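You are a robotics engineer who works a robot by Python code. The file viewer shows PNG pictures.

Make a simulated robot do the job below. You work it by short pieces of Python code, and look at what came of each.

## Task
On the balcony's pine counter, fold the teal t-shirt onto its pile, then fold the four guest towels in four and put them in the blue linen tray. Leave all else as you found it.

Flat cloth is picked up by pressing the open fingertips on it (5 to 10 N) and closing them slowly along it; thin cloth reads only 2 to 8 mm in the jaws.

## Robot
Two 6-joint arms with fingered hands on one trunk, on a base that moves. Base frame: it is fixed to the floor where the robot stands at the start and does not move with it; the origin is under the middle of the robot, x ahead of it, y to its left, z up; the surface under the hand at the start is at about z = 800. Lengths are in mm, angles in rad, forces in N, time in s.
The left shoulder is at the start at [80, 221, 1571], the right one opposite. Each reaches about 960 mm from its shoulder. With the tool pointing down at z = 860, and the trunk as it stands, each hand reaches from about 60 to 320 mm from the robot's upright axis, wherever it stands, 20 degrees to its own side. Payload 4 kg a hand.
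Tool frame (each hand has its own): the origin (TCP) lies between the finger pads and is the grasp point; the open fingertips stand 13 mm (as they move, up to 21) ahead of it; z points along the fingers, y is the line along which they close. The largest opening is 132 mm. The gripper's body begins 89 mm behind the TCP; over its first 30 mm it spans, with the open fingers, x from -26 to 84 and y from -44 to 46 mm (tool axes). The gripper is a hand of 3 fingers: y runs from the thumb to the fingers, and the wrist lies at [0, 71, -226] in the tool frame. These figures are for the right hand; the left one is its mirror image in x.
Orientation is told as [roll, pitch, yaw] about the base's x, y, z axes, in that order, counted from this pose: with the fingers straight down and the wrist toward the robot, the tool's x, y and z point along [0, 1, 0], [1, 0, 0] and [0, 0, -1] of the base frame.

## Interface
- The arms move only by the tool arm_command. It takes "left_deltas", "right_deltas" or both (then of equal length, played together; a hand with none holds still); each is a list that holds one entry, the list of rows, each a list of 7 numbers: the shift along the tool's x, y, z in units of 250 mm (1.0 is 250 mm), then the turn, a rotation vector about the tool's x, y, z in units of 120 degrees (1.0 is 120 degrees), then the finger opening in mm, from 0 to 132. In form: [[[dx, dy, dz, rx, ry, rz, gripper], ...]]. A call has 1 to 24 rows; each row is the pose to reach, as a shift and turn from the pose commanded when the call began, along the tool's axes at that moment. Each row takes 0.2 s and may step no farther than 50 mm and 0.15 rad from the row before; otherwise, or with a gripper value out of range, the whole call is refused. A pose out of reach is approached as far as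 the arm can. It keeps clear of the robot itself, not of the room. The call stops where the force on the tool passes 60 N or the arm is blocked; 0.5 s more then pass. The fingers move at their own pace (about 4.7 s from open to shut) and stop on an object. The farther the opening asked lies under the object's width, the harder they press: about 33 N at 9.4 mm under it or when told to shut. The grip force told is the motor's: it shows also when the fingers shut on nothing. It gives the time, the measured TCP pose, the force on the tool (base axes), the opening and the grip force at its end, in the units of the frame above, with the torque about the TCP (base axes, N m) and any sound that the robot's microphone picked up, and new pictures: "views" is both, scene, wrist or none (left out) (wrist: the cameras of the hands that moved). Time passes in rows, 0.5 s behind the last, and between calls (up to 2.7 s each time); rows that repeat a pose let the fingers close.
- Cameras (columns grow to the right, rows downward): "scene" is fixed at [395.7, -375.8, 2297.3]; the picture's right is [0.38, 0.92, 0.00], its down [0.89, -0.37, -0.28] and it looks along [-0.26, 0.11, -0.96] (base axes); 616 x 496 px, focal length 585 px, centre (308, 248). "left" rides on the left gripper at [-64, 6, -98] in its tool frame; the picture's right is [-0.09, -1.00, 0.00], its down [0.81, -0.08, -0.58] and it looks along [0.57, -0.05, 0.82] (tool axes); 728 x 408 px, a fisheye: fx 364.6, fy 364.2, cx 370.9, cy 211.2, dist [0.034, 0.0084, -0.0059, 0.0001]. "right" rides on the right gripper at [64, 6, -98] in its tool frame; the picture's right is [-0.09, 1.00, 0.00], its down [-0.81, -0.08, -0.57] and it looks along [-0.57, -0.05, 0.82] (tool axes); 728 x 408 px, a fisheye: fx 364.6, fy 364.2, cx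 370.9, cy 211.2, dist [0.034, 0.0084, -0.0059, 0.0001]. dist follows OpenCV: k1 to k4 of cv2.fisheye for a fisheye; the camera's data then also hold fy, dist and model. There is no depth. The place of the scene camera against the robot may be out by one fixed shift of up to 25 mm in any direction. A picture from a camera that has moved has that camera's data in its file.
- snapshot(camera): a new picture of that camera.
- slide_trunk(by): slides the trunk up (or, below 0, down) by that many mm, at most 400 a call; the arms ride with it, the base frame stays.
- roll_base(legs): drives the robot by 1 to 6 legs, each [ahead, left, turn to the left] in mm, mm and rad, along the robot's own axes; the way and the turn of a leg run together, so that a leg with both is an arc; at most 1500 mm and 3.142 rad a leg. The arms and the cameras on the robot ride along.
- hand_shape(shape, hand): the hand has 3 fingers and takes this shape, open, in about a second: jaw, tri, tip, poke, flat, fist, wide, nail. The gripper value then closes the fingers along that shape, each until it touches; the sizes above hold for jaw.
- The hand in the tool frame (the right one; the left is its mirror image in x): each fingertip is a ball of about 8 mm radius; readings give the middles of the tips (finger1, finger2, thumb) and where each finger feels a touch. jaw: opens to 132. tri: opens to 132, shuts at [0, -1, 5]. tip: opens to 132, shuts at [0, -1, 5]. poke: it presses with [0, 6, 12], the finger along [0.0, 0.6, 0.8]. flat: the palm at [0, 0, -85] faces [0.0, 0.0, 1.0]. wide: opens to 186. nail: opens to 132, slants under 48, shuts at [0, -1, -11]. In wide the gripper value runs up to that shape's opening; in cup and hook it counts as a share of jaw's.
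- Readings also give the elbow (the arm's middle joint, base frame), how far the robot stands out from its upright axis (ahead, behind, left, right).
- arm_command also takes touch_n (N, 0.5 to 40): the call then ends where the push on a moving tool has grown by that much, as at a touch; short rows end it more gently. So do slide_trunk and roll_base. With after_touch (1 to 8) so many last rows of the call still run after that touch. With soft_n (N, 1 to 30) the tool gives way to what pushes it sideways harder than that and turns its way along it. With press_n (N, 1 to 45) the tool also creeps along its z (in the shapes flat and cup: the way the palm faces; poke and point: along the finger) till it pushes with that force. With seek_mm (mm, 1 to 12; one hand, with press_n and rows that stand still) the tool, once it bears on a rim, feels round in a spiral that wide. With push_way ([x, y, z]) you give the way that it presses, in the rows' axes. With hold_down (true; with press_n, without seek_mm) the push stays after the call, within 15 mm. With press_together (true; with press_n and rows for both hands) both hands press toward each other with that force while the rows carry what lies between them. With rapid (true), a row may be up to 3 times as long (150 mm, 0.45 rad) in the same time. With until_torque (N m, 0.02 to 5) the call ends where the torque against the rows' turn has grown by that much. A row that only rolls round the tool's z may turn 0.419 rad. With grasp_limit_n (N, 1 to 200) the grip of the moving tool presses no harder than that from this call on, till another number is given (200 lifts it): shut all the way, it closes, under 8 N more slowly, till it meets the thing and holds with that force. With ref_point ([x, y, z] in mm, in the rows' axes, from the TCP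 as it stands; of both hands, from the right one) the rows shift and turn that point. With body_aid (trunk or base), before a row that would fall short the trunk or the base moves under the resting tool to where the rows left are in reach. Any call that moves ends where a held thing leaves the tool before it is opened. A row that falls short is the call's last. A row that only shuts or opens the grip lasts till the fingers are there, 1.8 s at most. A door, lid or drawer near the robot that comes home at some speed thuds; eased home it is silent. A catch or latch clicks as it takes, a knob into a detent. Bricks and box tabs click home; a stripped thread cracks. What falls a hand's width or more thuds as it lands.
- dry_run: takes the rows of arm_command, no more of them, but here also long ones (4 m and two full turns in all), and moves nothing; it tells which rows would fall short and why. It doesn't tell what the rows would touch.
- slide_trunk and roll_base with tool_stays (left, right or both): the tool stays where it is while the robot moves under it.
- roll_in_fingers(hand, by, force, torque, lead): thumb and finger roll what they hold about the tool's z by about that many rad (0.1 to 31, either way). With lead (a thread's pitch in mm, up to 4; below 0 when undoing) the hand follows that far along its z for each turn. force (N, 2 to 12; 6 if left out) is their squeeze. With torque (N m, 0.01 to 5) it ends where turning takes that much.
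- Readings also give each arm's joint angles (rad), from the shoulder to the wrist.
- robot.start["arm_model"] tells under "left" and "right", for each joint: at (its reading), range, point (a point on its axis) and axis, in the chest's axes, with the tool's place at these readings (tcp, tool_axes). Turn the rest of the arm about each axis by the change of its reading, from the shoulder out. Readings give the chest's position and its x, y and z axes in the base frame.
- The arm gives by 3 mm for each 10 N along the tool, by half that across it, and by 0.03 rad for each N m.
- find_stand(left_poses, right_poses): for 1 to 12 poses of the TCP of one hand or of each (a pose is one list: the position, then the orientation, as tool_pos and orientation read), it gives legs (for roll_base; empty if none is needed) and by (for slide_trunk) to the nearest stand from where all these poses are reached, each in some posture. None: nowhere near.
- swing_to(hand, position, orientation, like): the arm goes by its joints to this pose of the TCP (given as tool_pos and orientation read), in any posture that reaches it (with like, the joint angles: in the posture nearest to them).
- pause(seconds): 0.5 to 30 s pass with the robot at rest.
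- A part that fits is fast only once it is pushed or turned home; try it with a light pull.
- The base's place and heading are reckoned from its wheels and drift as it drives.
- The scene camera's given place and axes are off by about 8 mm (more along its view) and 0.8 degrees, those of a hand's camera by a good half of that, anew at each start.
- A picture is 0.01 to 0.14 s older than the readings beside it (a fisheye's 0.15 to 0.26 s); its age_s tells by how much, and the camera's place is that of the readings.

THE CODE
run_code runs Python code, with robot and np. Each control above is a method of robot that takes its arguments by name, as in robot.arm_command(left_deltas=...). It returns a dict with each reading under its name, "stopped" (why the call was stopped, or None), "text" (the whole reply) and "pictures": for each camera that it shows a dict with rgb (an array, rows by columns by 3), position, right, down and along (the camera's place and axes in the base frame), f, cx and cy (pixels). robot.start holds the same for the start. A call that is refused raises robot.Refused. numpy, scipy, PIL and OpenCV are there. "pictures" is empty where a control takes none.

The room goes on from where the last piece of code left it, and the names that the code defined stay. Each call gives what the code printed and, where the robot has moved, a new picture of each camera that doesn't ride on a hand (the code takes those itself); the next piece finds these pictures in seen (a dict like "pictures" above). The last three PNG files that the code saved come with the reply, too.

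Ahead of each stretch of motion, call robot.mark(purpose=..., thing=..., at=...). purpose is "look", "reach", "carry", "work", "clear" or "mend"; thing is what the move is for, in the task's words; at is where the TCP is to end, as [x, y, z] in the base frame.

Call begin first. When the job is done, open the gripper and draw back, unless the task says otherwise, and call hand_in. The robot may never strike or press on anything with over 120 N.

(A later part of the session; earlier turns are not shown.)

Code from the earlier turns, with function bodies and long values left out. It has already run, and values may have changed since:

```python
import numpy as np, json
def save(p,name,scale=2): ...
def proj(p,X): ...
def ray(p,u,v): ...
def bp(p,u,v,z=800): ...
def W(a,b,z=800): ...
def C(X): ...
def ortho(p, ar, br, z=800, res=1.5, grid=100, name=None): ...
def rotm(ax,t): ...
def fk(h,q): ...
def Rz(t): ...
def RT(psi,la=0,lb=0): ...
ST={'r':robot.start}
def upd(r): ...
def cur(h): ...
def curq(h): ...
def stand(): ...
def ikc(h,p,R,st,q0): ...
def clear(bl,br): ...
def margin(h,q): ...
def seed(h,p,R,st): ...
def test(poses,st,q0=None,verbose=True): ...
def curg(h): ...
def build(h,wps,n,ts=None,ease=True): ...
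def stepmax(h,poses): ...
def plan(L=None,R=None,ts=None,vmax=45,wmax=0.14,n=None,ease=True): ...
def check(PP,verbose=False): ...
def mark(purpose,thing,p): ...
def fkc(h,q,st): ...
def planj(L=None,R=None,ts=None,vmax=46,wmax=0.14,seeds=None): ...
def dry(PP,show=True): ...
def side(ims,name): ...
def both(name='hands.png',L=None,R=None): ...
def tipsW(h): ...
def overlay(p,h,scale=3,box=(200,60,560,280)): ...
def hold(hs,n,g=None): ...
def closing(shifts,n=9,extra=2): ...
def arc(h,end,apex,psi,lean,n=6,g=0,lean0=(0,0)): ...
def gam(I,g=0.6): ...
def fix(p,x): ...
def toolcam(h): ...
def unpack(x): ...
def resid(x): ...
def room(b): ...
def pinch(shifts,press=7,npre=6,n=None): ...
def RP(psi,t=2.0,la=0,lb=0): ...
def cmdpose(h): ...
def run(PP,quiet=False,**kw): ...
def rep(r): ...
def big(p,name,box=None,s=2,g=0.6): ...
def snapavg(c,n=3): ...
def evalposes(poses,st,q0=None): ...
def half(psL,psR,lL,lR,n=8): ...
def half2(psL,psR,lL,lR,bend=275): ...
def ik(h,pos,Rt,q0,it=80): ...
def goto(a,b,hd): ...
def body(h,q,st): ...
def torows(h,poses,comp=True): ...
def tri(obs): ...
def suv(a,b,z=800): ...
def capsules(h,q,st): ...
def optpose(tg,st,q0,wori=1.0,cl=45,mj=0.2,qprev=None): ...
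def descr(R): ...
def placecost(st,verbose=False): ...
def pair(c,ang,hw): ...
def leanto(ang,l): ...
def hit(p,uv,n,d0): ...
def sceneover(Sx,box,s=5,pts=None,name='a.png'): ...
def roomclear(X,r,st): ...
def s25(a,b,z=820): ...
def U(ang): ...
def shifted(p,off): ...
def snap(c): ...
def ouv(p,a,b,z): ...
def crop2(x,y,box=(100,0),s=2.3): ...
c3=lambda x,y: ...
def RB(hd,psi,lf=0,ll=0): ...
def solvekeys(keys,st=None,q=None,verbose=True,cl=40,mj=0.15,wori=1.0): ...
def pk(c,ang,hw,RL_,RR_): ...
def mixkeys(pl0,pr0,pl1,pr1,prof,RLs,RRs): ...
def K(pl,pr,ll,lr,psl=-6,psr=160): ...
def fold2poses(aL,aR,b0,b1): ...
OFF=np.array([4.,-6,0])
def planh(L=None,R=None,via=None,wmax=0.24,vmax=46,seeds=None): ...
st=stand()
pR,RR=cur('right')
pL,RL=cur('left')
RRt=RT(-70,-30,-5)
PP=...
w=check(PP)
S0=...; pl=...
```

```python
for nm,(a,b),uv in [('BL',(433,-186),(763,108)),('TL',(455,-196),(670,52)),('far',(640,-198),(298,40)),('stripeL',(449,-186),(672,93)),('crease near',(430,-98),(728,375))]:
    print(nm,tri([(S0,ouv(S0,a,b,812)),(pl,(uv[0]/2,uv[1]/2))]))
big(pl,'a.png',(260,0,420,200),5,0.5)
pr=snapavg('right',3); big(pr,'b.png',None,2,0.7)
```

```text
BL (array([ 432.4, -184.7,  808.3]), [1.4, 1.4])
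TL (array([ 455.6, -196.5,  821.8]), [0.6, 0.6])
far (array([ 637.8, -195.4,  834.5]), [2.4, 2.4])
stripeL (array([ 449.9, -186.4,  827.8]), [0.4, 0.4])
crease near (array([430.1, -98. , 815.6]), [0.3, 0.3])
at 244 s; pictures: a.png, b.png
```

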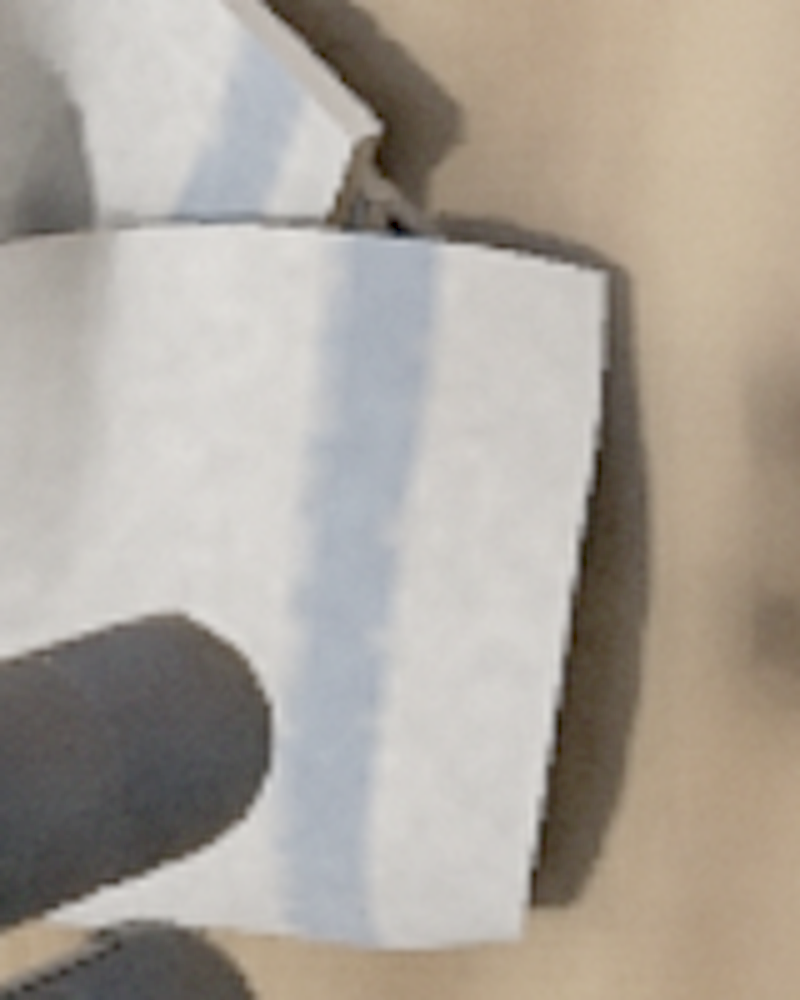

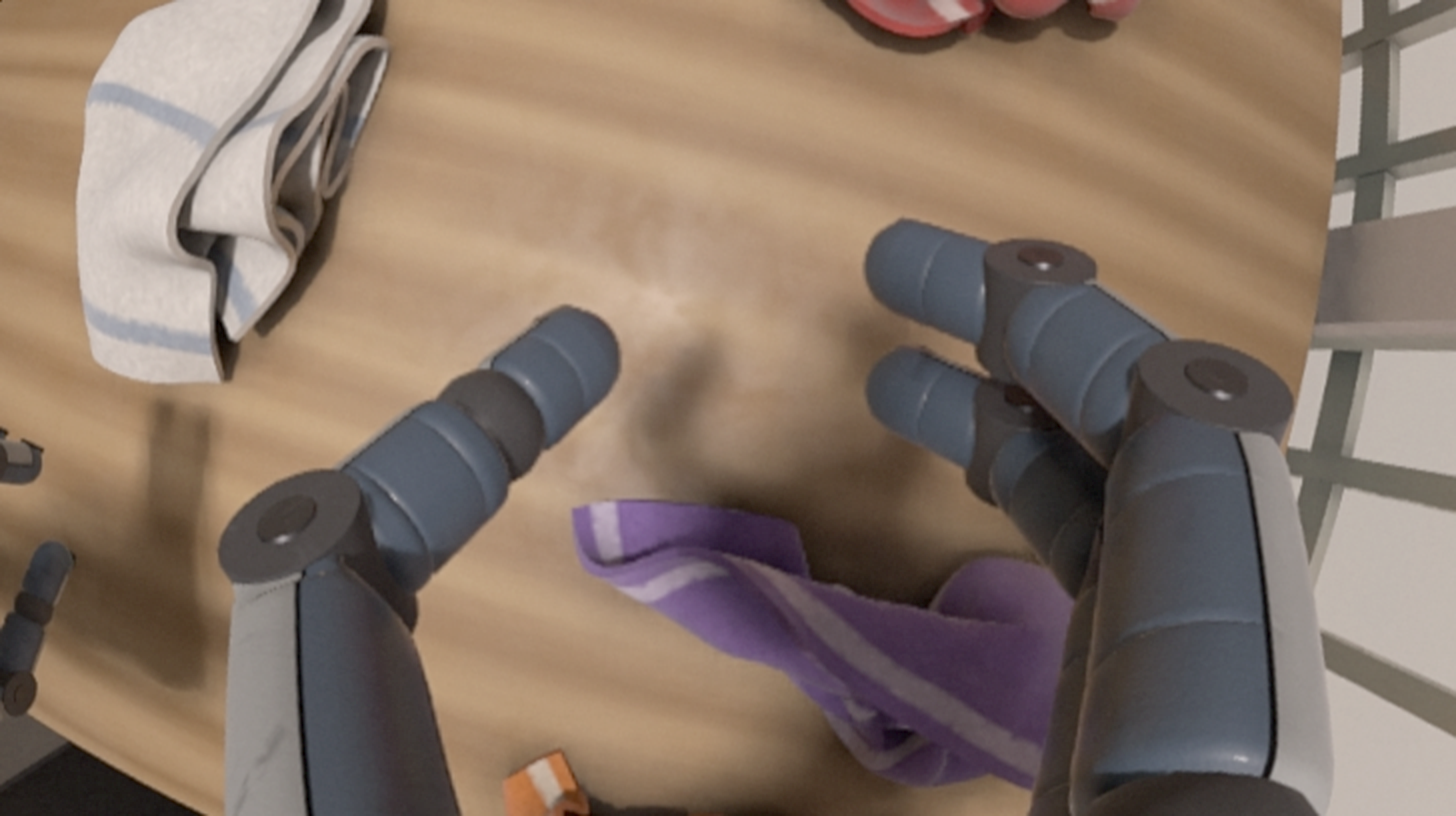

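```python
mark('mend','white guest towel',[170,-105,905])
r=upd(robot.roll_base(legs=[goto(-60,-70,-4)])); rep(r); print(stand())
pl=snapavg('left',3); big(pl,'a.png',None,2,0.7); pr=snapavg('right',3); big(pr,'b.png',None,2,0.7)
```

```text
t=246.2 stopped=None
  l p=[ 170.5 -129.8  906.5] psi=8 z=[ 0.49  0.07 -0.87] F=[-0.7 -1.7  0.3] w=39.6 gf=0.1
  r p=[ 324.2 -360.8  989.3] psi=-63 z=[ 0.49  0.16 -0.86] F=[ 0.1  0.3 -0.1] w=40.5 gf=0.0 
(np.float64(-62.11534296820106), np.float64(-73.46743610568396), np.float64(-3.8030446228710884), np.float64(1586.0))
at 246 s; pictures: scene, a.png, b.png
```

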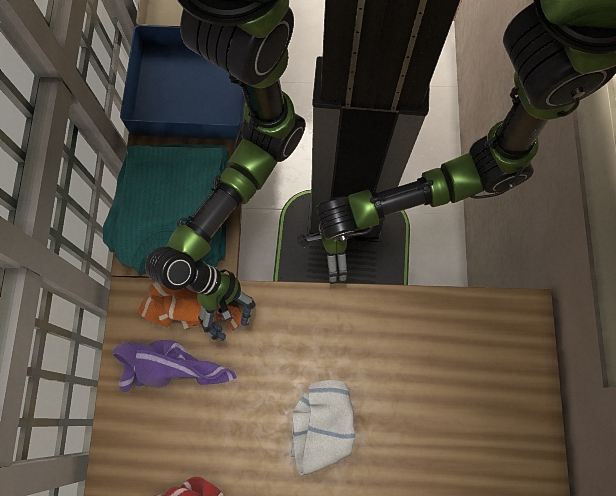

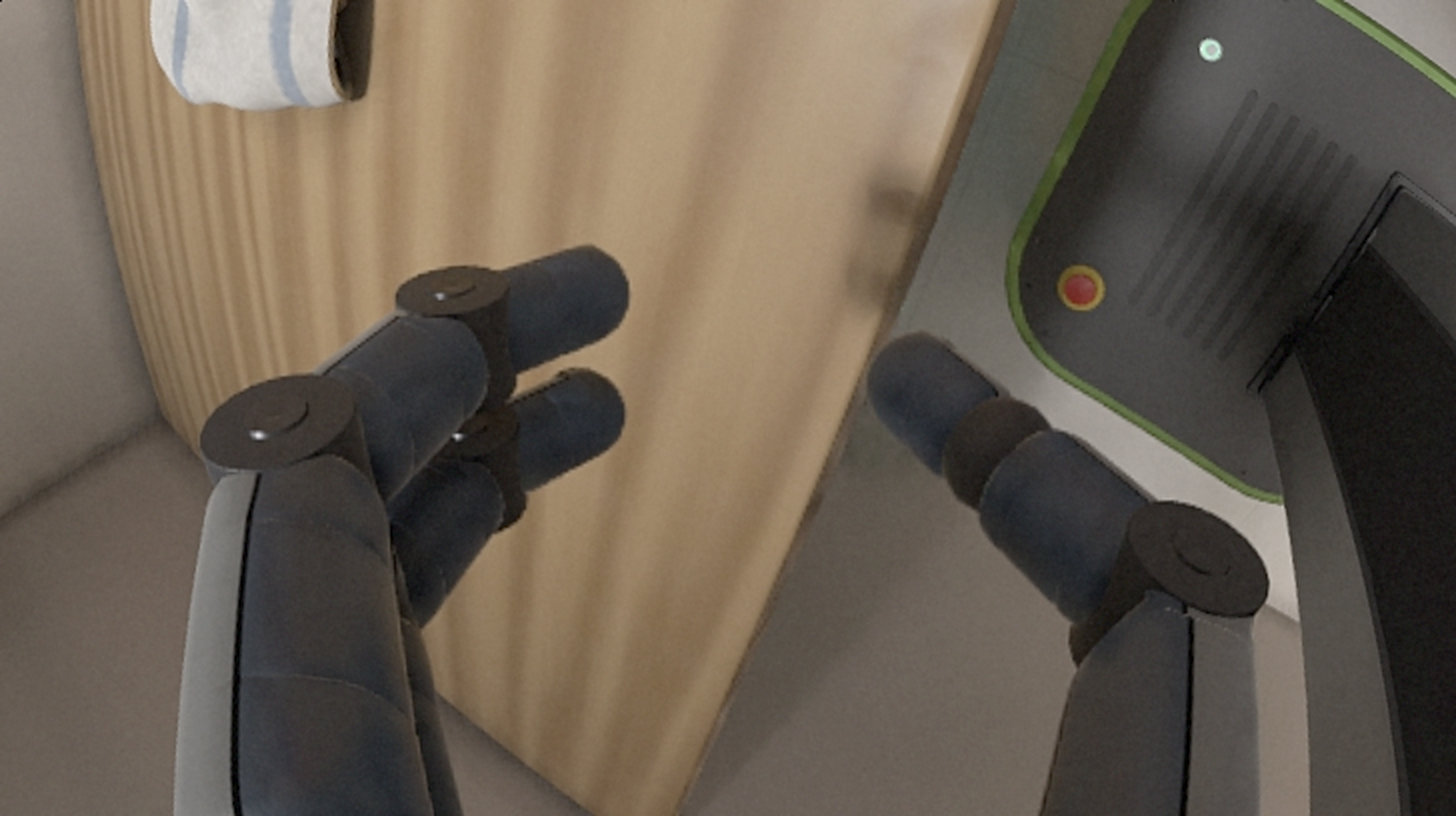

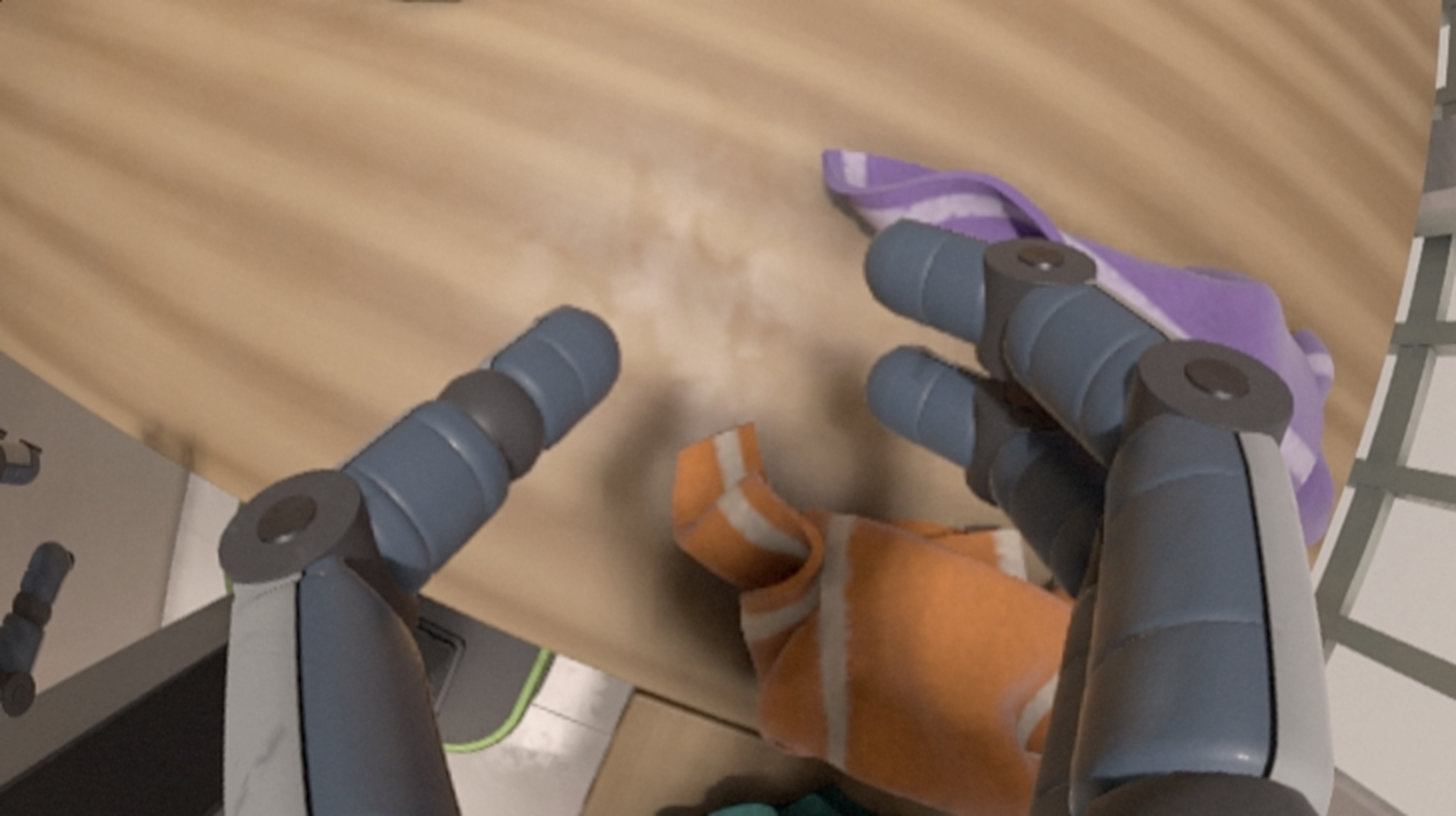

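```python
KEEP={'pr1':pr}
print(OFF)
keys=[{'left':((330,90,1040),RT(0,-35,50)),'right':((412,-165,850),RT(0,-35,0))},
      {'left':((350,90,1050),RT(0,-25,65)),'right':((440,-165,828),RT(0,-35,0))},
      {'left':((350,90,1050),RT(0,-25,65)),'right':((400,-190,1290),RT(0,-45,0))},
      {'left':((400,-90,1050),RT(0,-25,65)),'right':((400,-190,1290),RT(0,-45,0))},
      {'left':((400,20,1190),RT(0,-40,30)),'right':((400,-190,1290),RT(0,-45,0))},
      {'left':((400,55,1290),RT(0,-45,0)),'right':((400,-190,1290),RT(0,-45,0))}]
LW,q=solvekeys(keys)
big(pl,'a.png',(120,0,220,70),10,0.4)
```

```text
[ 4. -6.  0.]
11 [('l', [330, 90, 1040], (2, -46, 43), [0.5, -0.4, 2.0, 0.7, -1.9, -0.6]), ('r', [412, -165, 850], (0, -35, 0), [-0.4, 0.0, 1.2, 0.0, -1.4, 0.4])] 186
26 [('l', [350, 90, 1050], (8, -51, 49), [0.6, -0.3, 1.9, 0.8, -1.9, -0.6]), ('r', [440, -165, 828], (0, -35, 0), [-0.4, 0.1, 1.0, 0.0, -1.3, 0.3])] 186
45 [('l', [350, 90, 1050], (8, -51, 49), [0.6, -0.3, 1.9, 0.8, -1.9, -0.6]), ('r', [401, -190, 1289], (-7, -76, 20), [-0.8, -0.2, 2.4, -0.6, -1.9, 0.6])] 213
37 [('l', [400, -90, 1050], (0, -25, 65), [0.0, -0.0, 1.6, 1.0, -1.8, -0.2]), ('r', [401, -190, 1289], (-7, -76, 20), [-0.8, -0.2, 2.4, -0.6, -1.9, 0.6])] 140
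39 [('l', [400, 20, 1190], (4, -52, 29), [0.0, -0.3, 2.4, 0.5, -1.9, 0.1]), ('r', [401, -190, 1289], (-7, -76, 20), [-0.8, -0.2, 2.4, -0.6, -1.9, 0.6])] 71
67 [('l', [401, 55, 1289], (8, -78, -28), [-0.7, -0.2, 2.5, -0.8, -1.9, 0.7]), ('r', [401, -190, 1288], (0, -93, 4), [-0.7, -0.4, 2.4, -0.6, -1.3, 0.6])] 39
at 246 s; pictures: a.png
```

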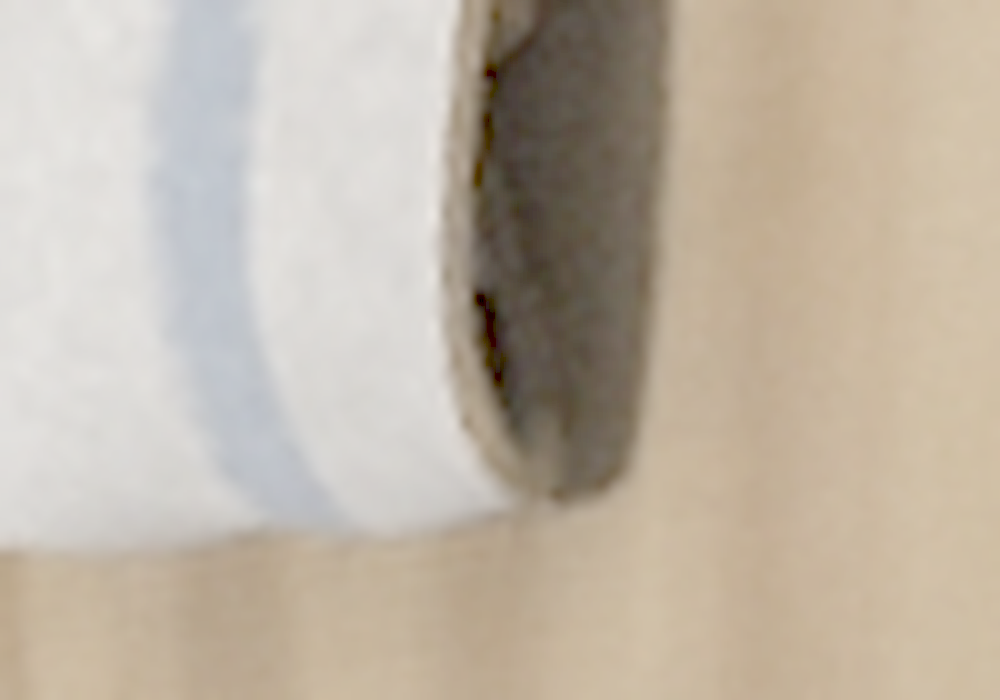

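```python
keys=[{'left':((380,90,1040),RT(0,-40,55),44),'right':((408,-165,848),RT(0,-35,0),40)}]
LW,q=solvekeys(keys)
PP=planh(L=LW['left'],R=LW['right'],via={'right':[np.array([375,-250,930.])],'left':[np.array([270,20,975.])]},seeds={h:[q[h]] for h in q},wmax=0.14)
w=check(PP)
if w['e']<2 and w['clr']>25 and dry(PP,False):
    mark('mend','white guest towel',[408,-165,848]); run(PP)
    S0=snapavg('scene',4); ortho(S0,(350,680),(-300,0),812,0.4,20).save('o.png'); pr=snapavg('right',3); big(pr,'a.png',None,2,0.7)
```

```text
7 [('l', [380, 90, 1040], (2, -47, 51), [0.5, -0.2, 1.8, 0.8, -1.9, -0.6]), ('r', [408, -165, 848], (0, -35, 0), [-0.4, 0.0, 1.3, 0.0, -1.4, 0.4])] 185
rows 12 {'e': 0.24, 'clr': 120.23, 'm': 0.04, 'L': 108.0, 'B': 529.0, 'W': 201.0, 'Z': 99.0, 'dq': 0.27} {'left': array([ 0.5, -0.2,  1.8,  0.8, -1.9, -0.6]), 'right': array([-0.4,  0. ,  1.3,  0. , -1.4,  0.4])}
t=249.1 stopped=None
  l p=[ 381.5   91.2 1039.6] psi=26 z=[ 0.64 -0.69 -0.35] F=[-2.5 -2.2  0.9] w=43.2 gf=0.0
  r p=[ 409.1 -164.7  847.8] psi=0 z=[ 0.57  0.   -0.82] F=[-0.8 -0.1  0.5] w=40.5 gf=0.1
at 249 s; pictures: scene, o.png, a.png
```

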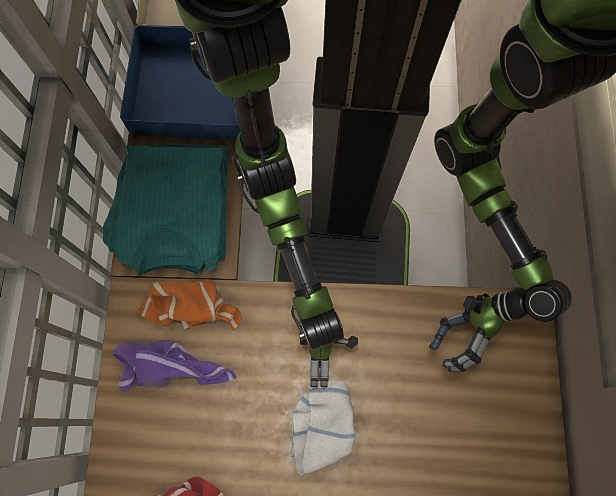

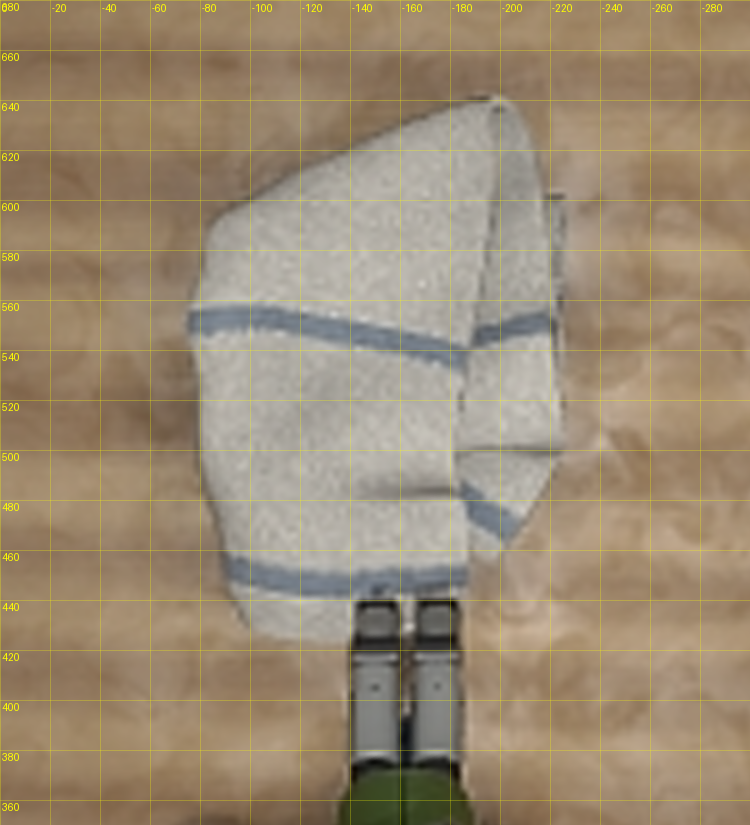

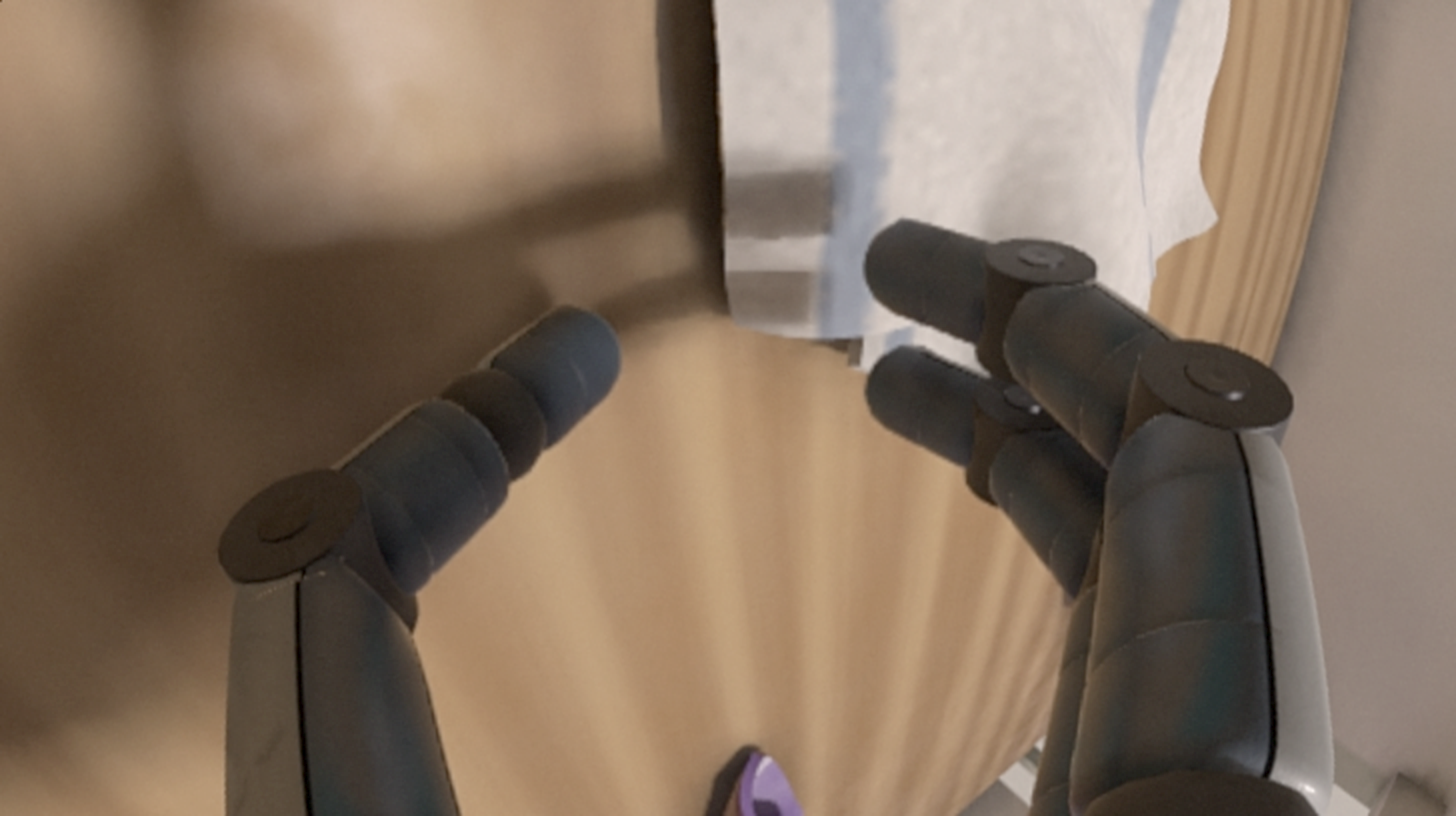

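```python
for nm,(a,b),uv in [('BL',(433,-186),(731,322)),('TL',(455,-196),(862,368)),('stripeL',(449,-186),(845,338))]:
    print(nm,tri([(S0,ouv(S0,a,b,812)),(pr,(uv[0]/2,uv[1]/2))]))
for v in (260,200,120,40): print(hit(pr,(722/2,v/2),(1,0,0),427))
r=ST['r']; print([k for k in r.keys()])
```

```text
BL (array([ 433.2, -185.4,  803.7]), [0.8, 0.8])
TL (array([ 455.4, -196.1,  825.7]), [0.3, 0.3])
stripeL (array([ 449.7, -186. ,  826. ]), [0.0, 0.0])
[ 427. -164.  814.]
[ 427. -150.  816.]
[ 427. -134.  819.]
[ 427. -119.  822.]
['stopped', 'text', 'time_s', 'left_tool_pos', 'left_orientation', 'left_force', 'left_moment', 'left_grip_width', 'left_finger_force', 'left_shape', 'left_fingertips', 'left_joint angles', 'left_elbow', 'right_tool_pos', 'right_orientation', 'right_force', 'right_moment', 'right_grip_width', 'right_finger_force', 'right_shape', 'right_fingertips', 'right_joint angles', 'right_elbow', "left joints allow a turn about the tool's z of", "right joints allow a turn about the tool's z of", 'trunk travel left (down, up)', 'robot x, y, heading', 'stands out', 'chest position', 'chest axes', 'pictures']
at 249 s; pictures: none, as the robot has not moved
```

```python
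Rg=RT(0,-35,0)
PP=plan(R=[(np.array([424,-163,829.]),Rg,40),(np.array([444,-163,828.]),Rg,40)],vmax=12)
PP['right']+= [(np.array([444,-163,828.+0.3*i]),Rg,max(0,40-8*(i+1))) for i in range(8)]
mark('mend','white guest towel',[444,-163,830]); r=run(PP)
print(r['right_fingertips'])
pr=snapavg('right',2); big(pr,'a.png',None,2,0.7)
```

```text
t=252.8 stopped=None
  l p=[ 381.5   91.1 1039.3] psi=26 z=[ 0.64 -0.69 -0.35] F=[-2.2 -2.2  1.5] w=43.2 gf=0.1
  r p=[ 443.8 -163.   829. ] psi=-0 z=[ 0.57 -0.01 -0.82] F=[-0.4 -0.2  0.4] w=10.8 gf=33.1 
[[11.9, 6.9, 2.8], [-11.6, 8.7, 1.4], [-0.4, -4.2, -0.9]]
at 253 s; pictures: scene, a.png
```

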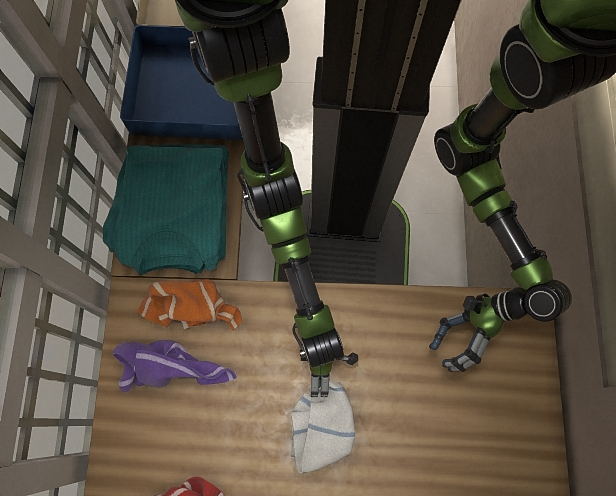

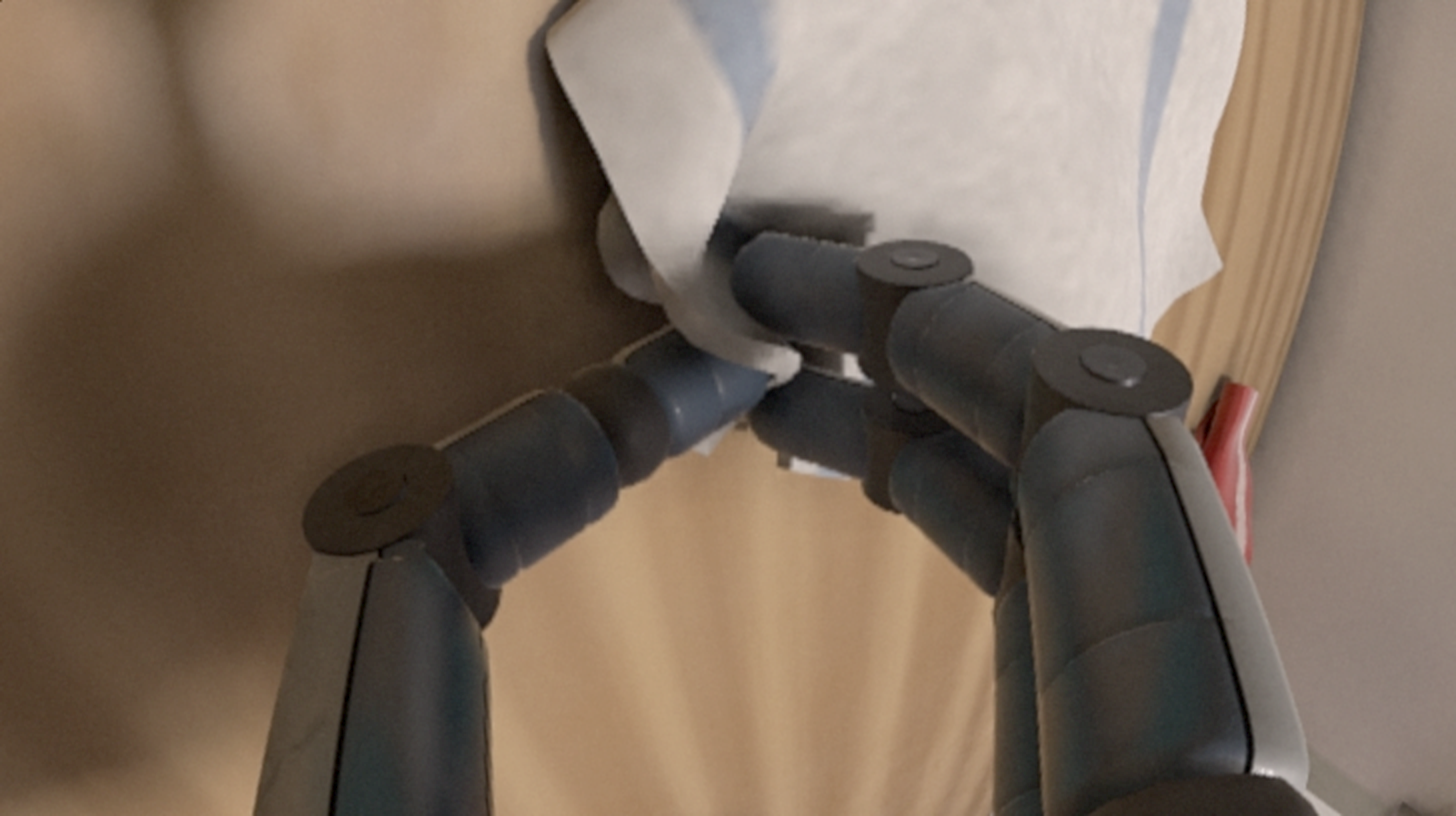

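```python
pL,RL=cur('left')
keys=[{'left':(pL,RL,44),'right':((445,-160,930),RT(0,-36,0))},
      {'left':(pL,RL,44),'right':((455,-165,1120),RT(0,-45,0))},
      {'left':(pL,RL,44),'right':((460,-180,1300),RT(0,-50,0))}]
LW,q=solvekeys(keys)
PP=plan(R=LW['right'],vmax=42)
w=check(PP)
if w['e']<2 and w['clr']>25 and dry(PP,False):
    mark('mend','white guest towel',[460,-180,1300]); run(PP)
    S0=snapavg('scene',2); big(S0,'o.png',(200,250,520,496),3,0.9); pl=snapavg('left',2); big(pl,'a.png',None,2,0.7); pr=snapavg('right',2); big(pr,'b.png',None,2,0.7)
```

```text
0 [('l', [382, 91, 1039], (2, -47, 51), [0.5, -0.2, 1.8, 0.8, -1.9, -0.6]), ('r', [445, -160, 930], (0, -36, 0), [-0.4, 0.0, 1.5, 0.0, -1.6, 0.4])] 156
4 [('l', [382, 91, 1039], (2, -47, 51), [0.5, -0.2, 1.8, 0.8, -1.9, -0.6]), ('r', [455, -165, 1120], (0, -49, -1), [-0.4, -0.0, 2.0, -0.0, -1.9, 0.4])] 207
23 [('l', [382, 91, 1039], (2, -47, 51), [0.5, -0.2, 1.8, 0.8, -1.9, -0.6]), ('r', [460, -180, 1299], (-2, -72, 1), [-0.5, -0.0, 2.4, -0.2, -1.9, 0.3])] 280
rows 21 {'e': 0.26, 'clr': 155.13, 'm': 0.14, 'L': 107.0, 'B': 493.0, 'W': 348.0, 'Z': 86.0, 'dq': 0.12} {'right': array([-0.5, -0. ,  2.4, -0.2, -1.9,  0.3])}
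t=257.5 stopped=None
  l p=[ 381.5   91.1 1039.3] psi=26 z=[ 0.64 -0.69 -0.35] F=[-2.2 -1.9  1.4] w=43.2 gf=0.0
  r p=[ 460.3 -181.8 1300.6] psi=-7 z=[ 0.95 -0.   -0.31] F=[-1.4  0.6 -1.1] w=9.0 gf=32.8
at 260 s; pictures: scene, o.png, a.png, b.png
```

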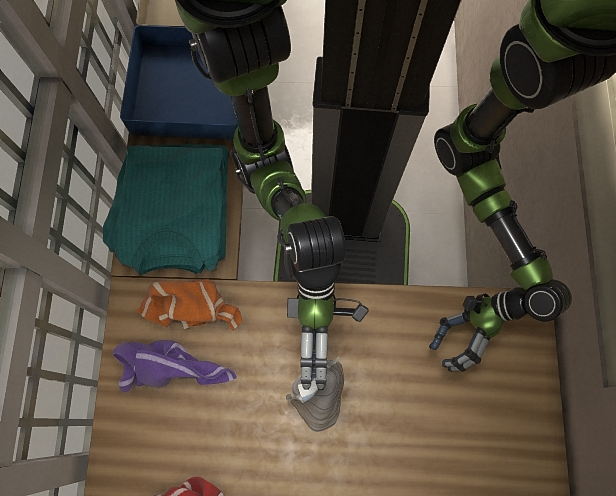

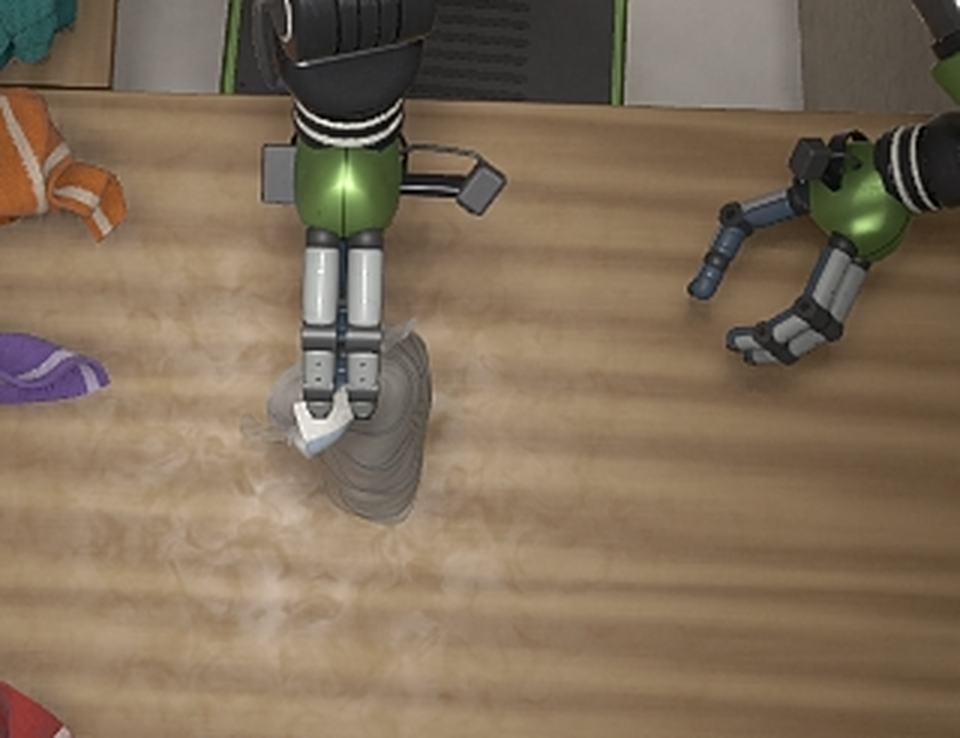

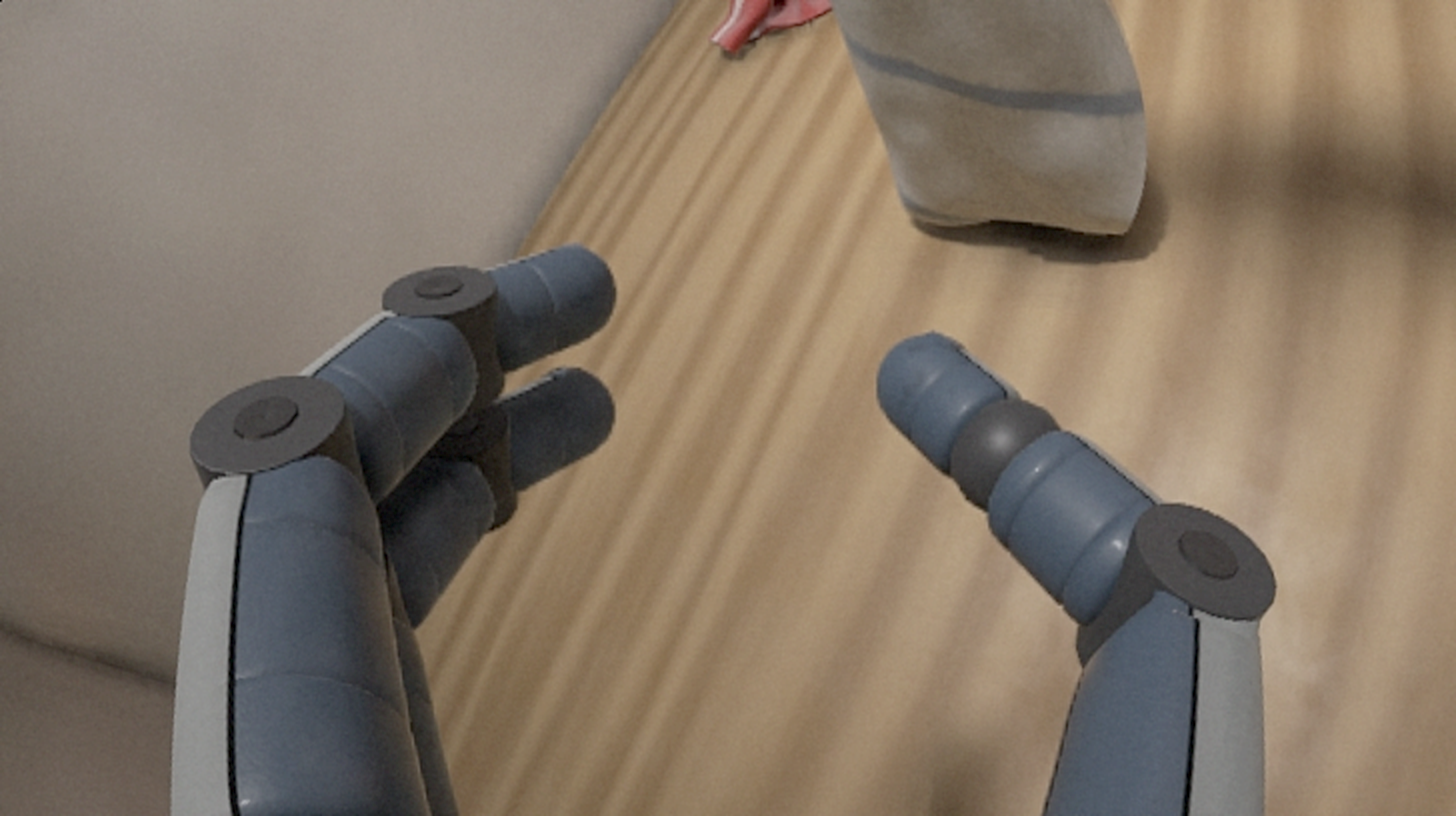

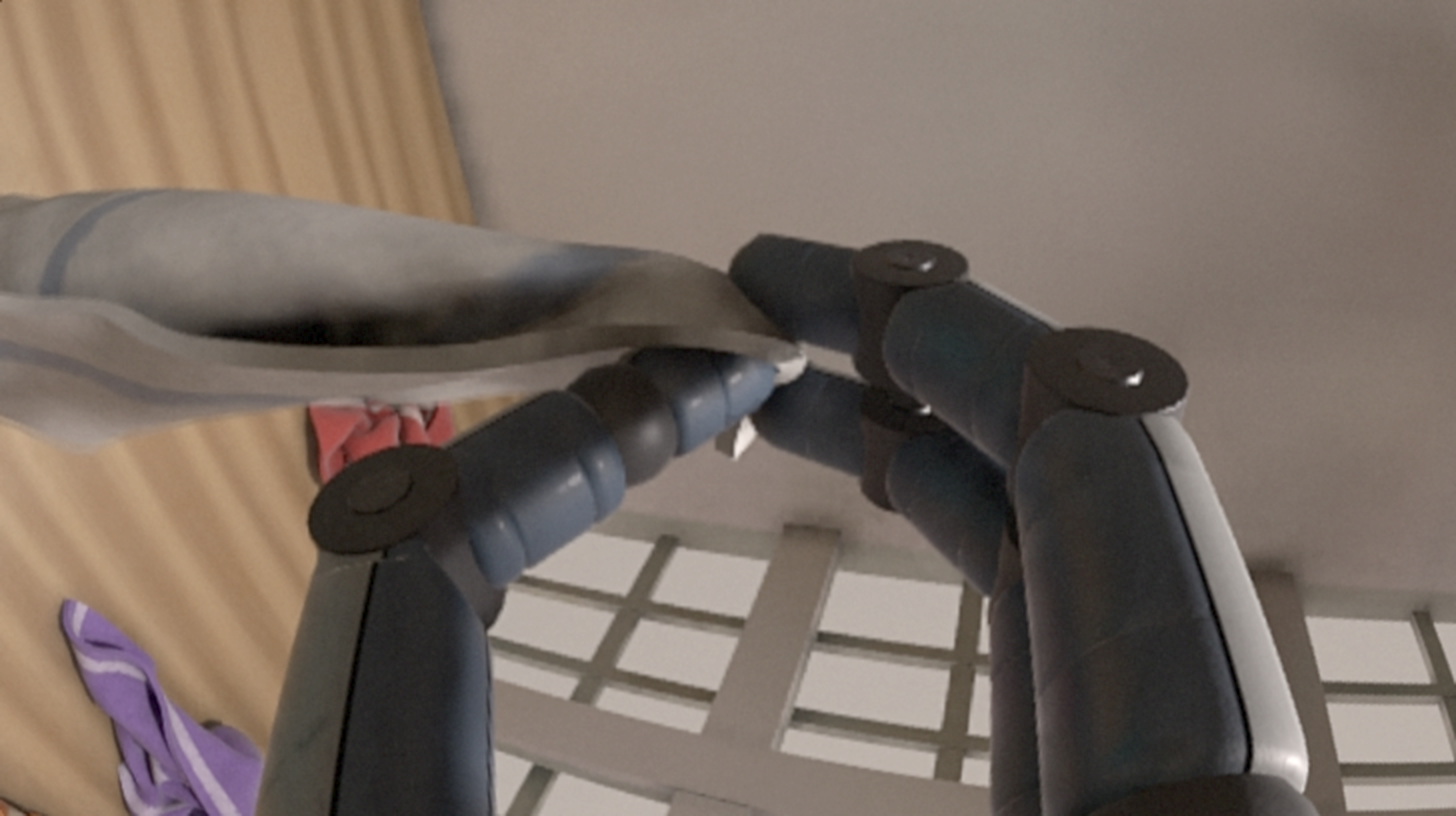

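```python
S0=snapavg('scene',6); big(S0,'o.png',(275,345,365,440),10,0.8)
pr=snapavg('right',4); big(pr,'b.png',(0,70,260,260),5,0.7)
g=cur('right')[0]
for z in (1000,1030,1060,1090): 
    X=hit(S0,(200+412/3,250+322/3),(0,0,1),z); print(X,np.linalg.norm(X-g),proj(pr,W(*X)),proj(pl,W(*X)))
```

```text
[ 387. -127. 1000.] 314.21523199083606 [-79.76677681 156.20444732] [523.1821248  -57.58734605]
[ 390. -128. 1030.] 284.70343525482434 [-73.22815491 153.82562714] [504.43859412 -94.53690491]
[ 393. -129. 1060.] 255.3446300135191 [-65.29312815 151.00911893] [ 482.51462147 -133.24443762]
[ 396. -131. 1090.] 225.97144308392214 [-54.69339441 149.24036323] [ 457.78827422 -173.1200424 ]
at 263 s; pictures: o.png, b.png
```

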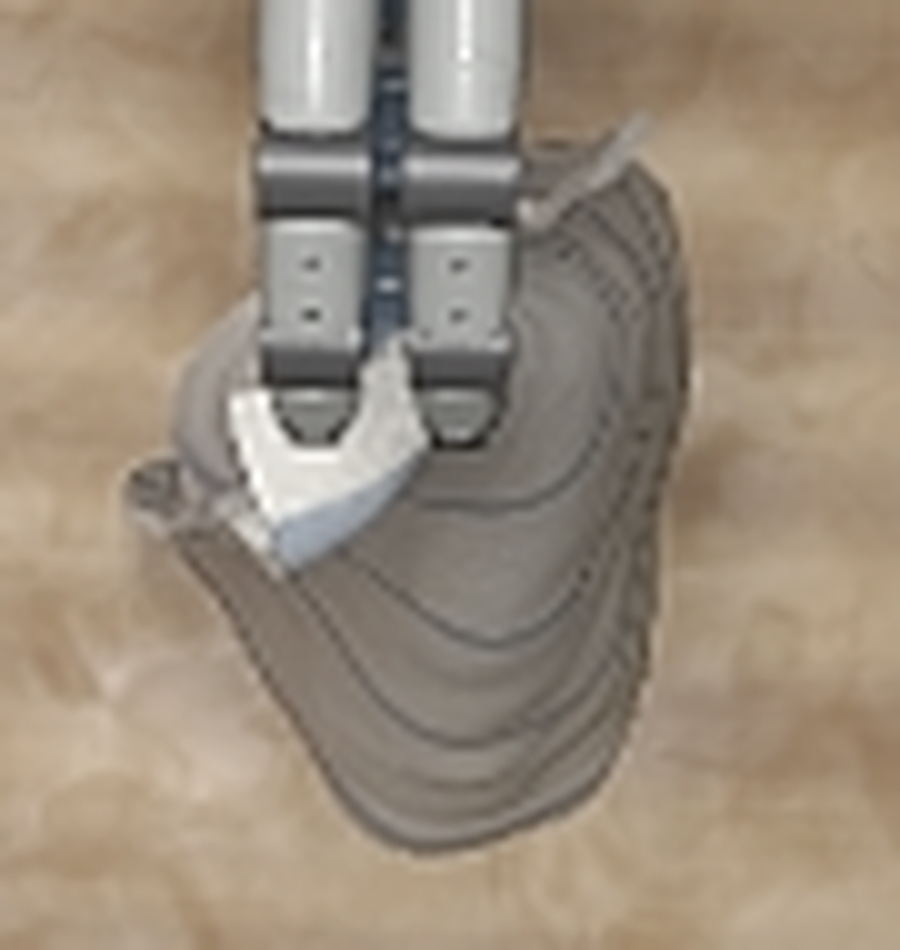

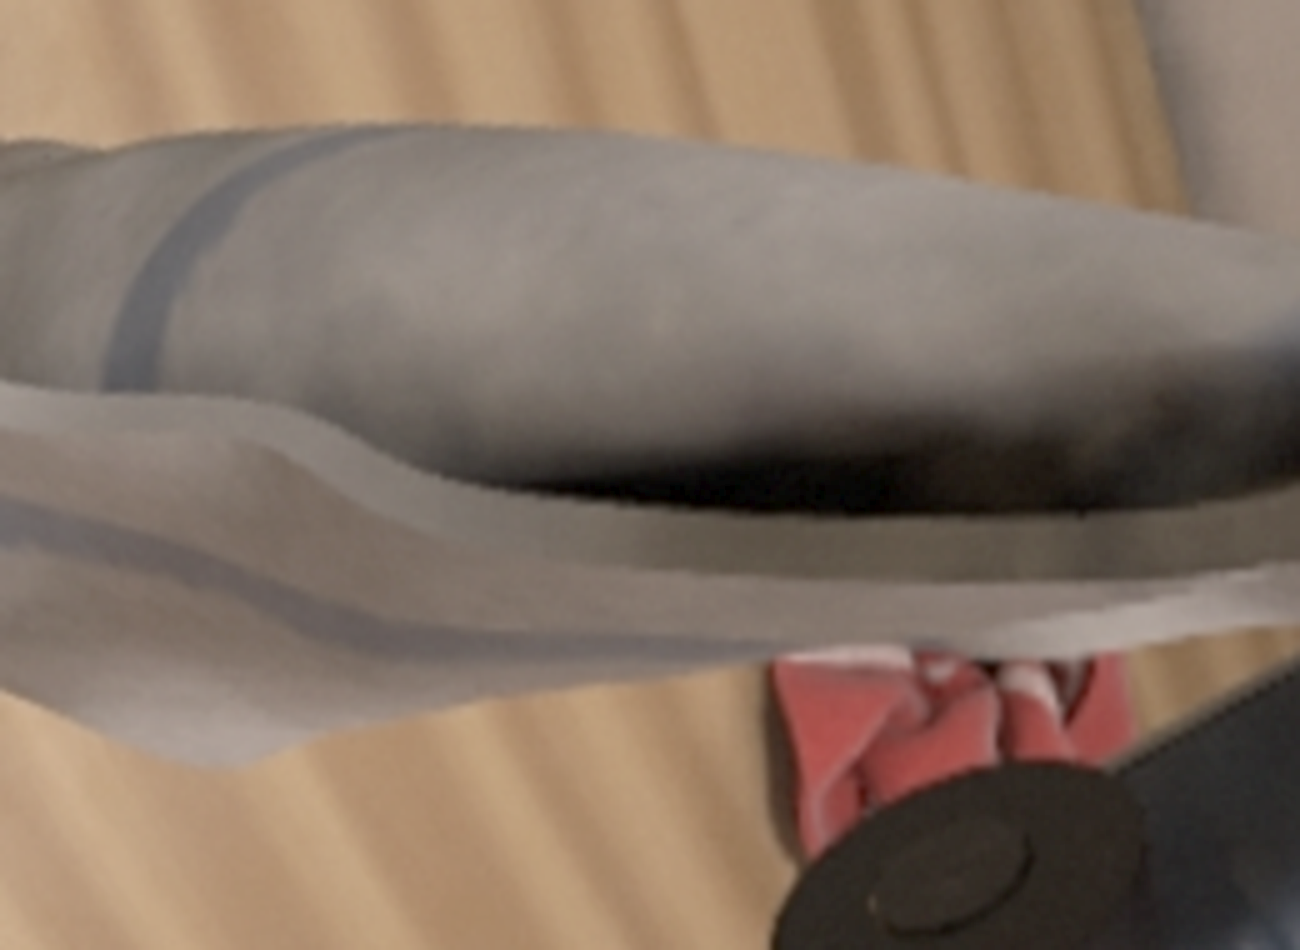

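```python
def RZY(z,y):
    z=np.array(z,float); z/=np.linalg.norm(z); y=np.array(y,float); y-=z*(y@z); y/=np.linalg.norm(y); return np.column_stack([np.cross(y,z),y,z])
zz=np.array([0.6,-0.72,-0.33]); Rg=RZY(zz,(0.77,0.64,0)); print(descr(Rg))
cB=np.array([393,-129,1060.]); up=(g-cB)/np.linalg.norm(g-cB)
tgt=cB+20*up+20*zz
pR,RR=cur('right')
keys=[{'left':(tgt-90*zz,Rg,50),'right':(pR,RR)},{'left':(tgt,Rg,50),'right':(pR,RR)}]
LW,q=solvekeys(keys,wori={'left':1,'right':5})
PP=plan(L=LW['left'][:1],vmax=40)
w=check(PP)
if w['e']<2 and w['clr']>25 and dry(PP,False):
    mark('mend','white guest towel',tgt-90*zz); run(PP)
    S0=snapavg('scene',4); big(S0,'o.png',(275,300,405,440),6,0.8); pl=snapavg('left',2); big(pl,'a.png',None,2,0.7)
```

```text
(40, -45, 54)
5 [('l', [356, -83, 1102], (40, -45, 54), [-0.0, -0.4, 1.9, 1.3, -1.5, 0.2]), ('r', [461, -182, 1300], (-2, -73, 0), [-0.5, -0.0, 2.4, -0.2, -1.9, 0.3])] 137
5 [('l', [410, -148, 1072], (40, -45, 54), [-0.2, -0.2, 1.7, 1.3, -1.3, 0.2]), ('r', [461, -182, 1300], (-2, -73, 0), [-0.5, -0.0, 2.4, -0.2, -1.9, 0.3])] 105
rows 7 {'e': 0.02, 'clr': 135.2, 'm': 0.15, 'L': 121.0, 'B': 506.0, 'W': 348.0, 'Z': 243.0, 'dq': 0.17} {'left': array([-0. , -0.4,  1.9,  1.3, -1.5,  0.2])}
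t=264.8 stopped=None
  l p=[ 355.5  -83.4 1102.4] psi=40 z=[ 0.6  -0.72 -0.34] F=[-2.  -1.4  1.5] w=49.5 gf=0.0
  r p=[ 460.2 -182.1 1300.5] psi=-7 z=[ 0.95 -0.   -0.31] F=[-1.3  0.6 -1.2] w=9.0 gf=33.1
at 265 s; pictures: scene, o.png, a.png
```

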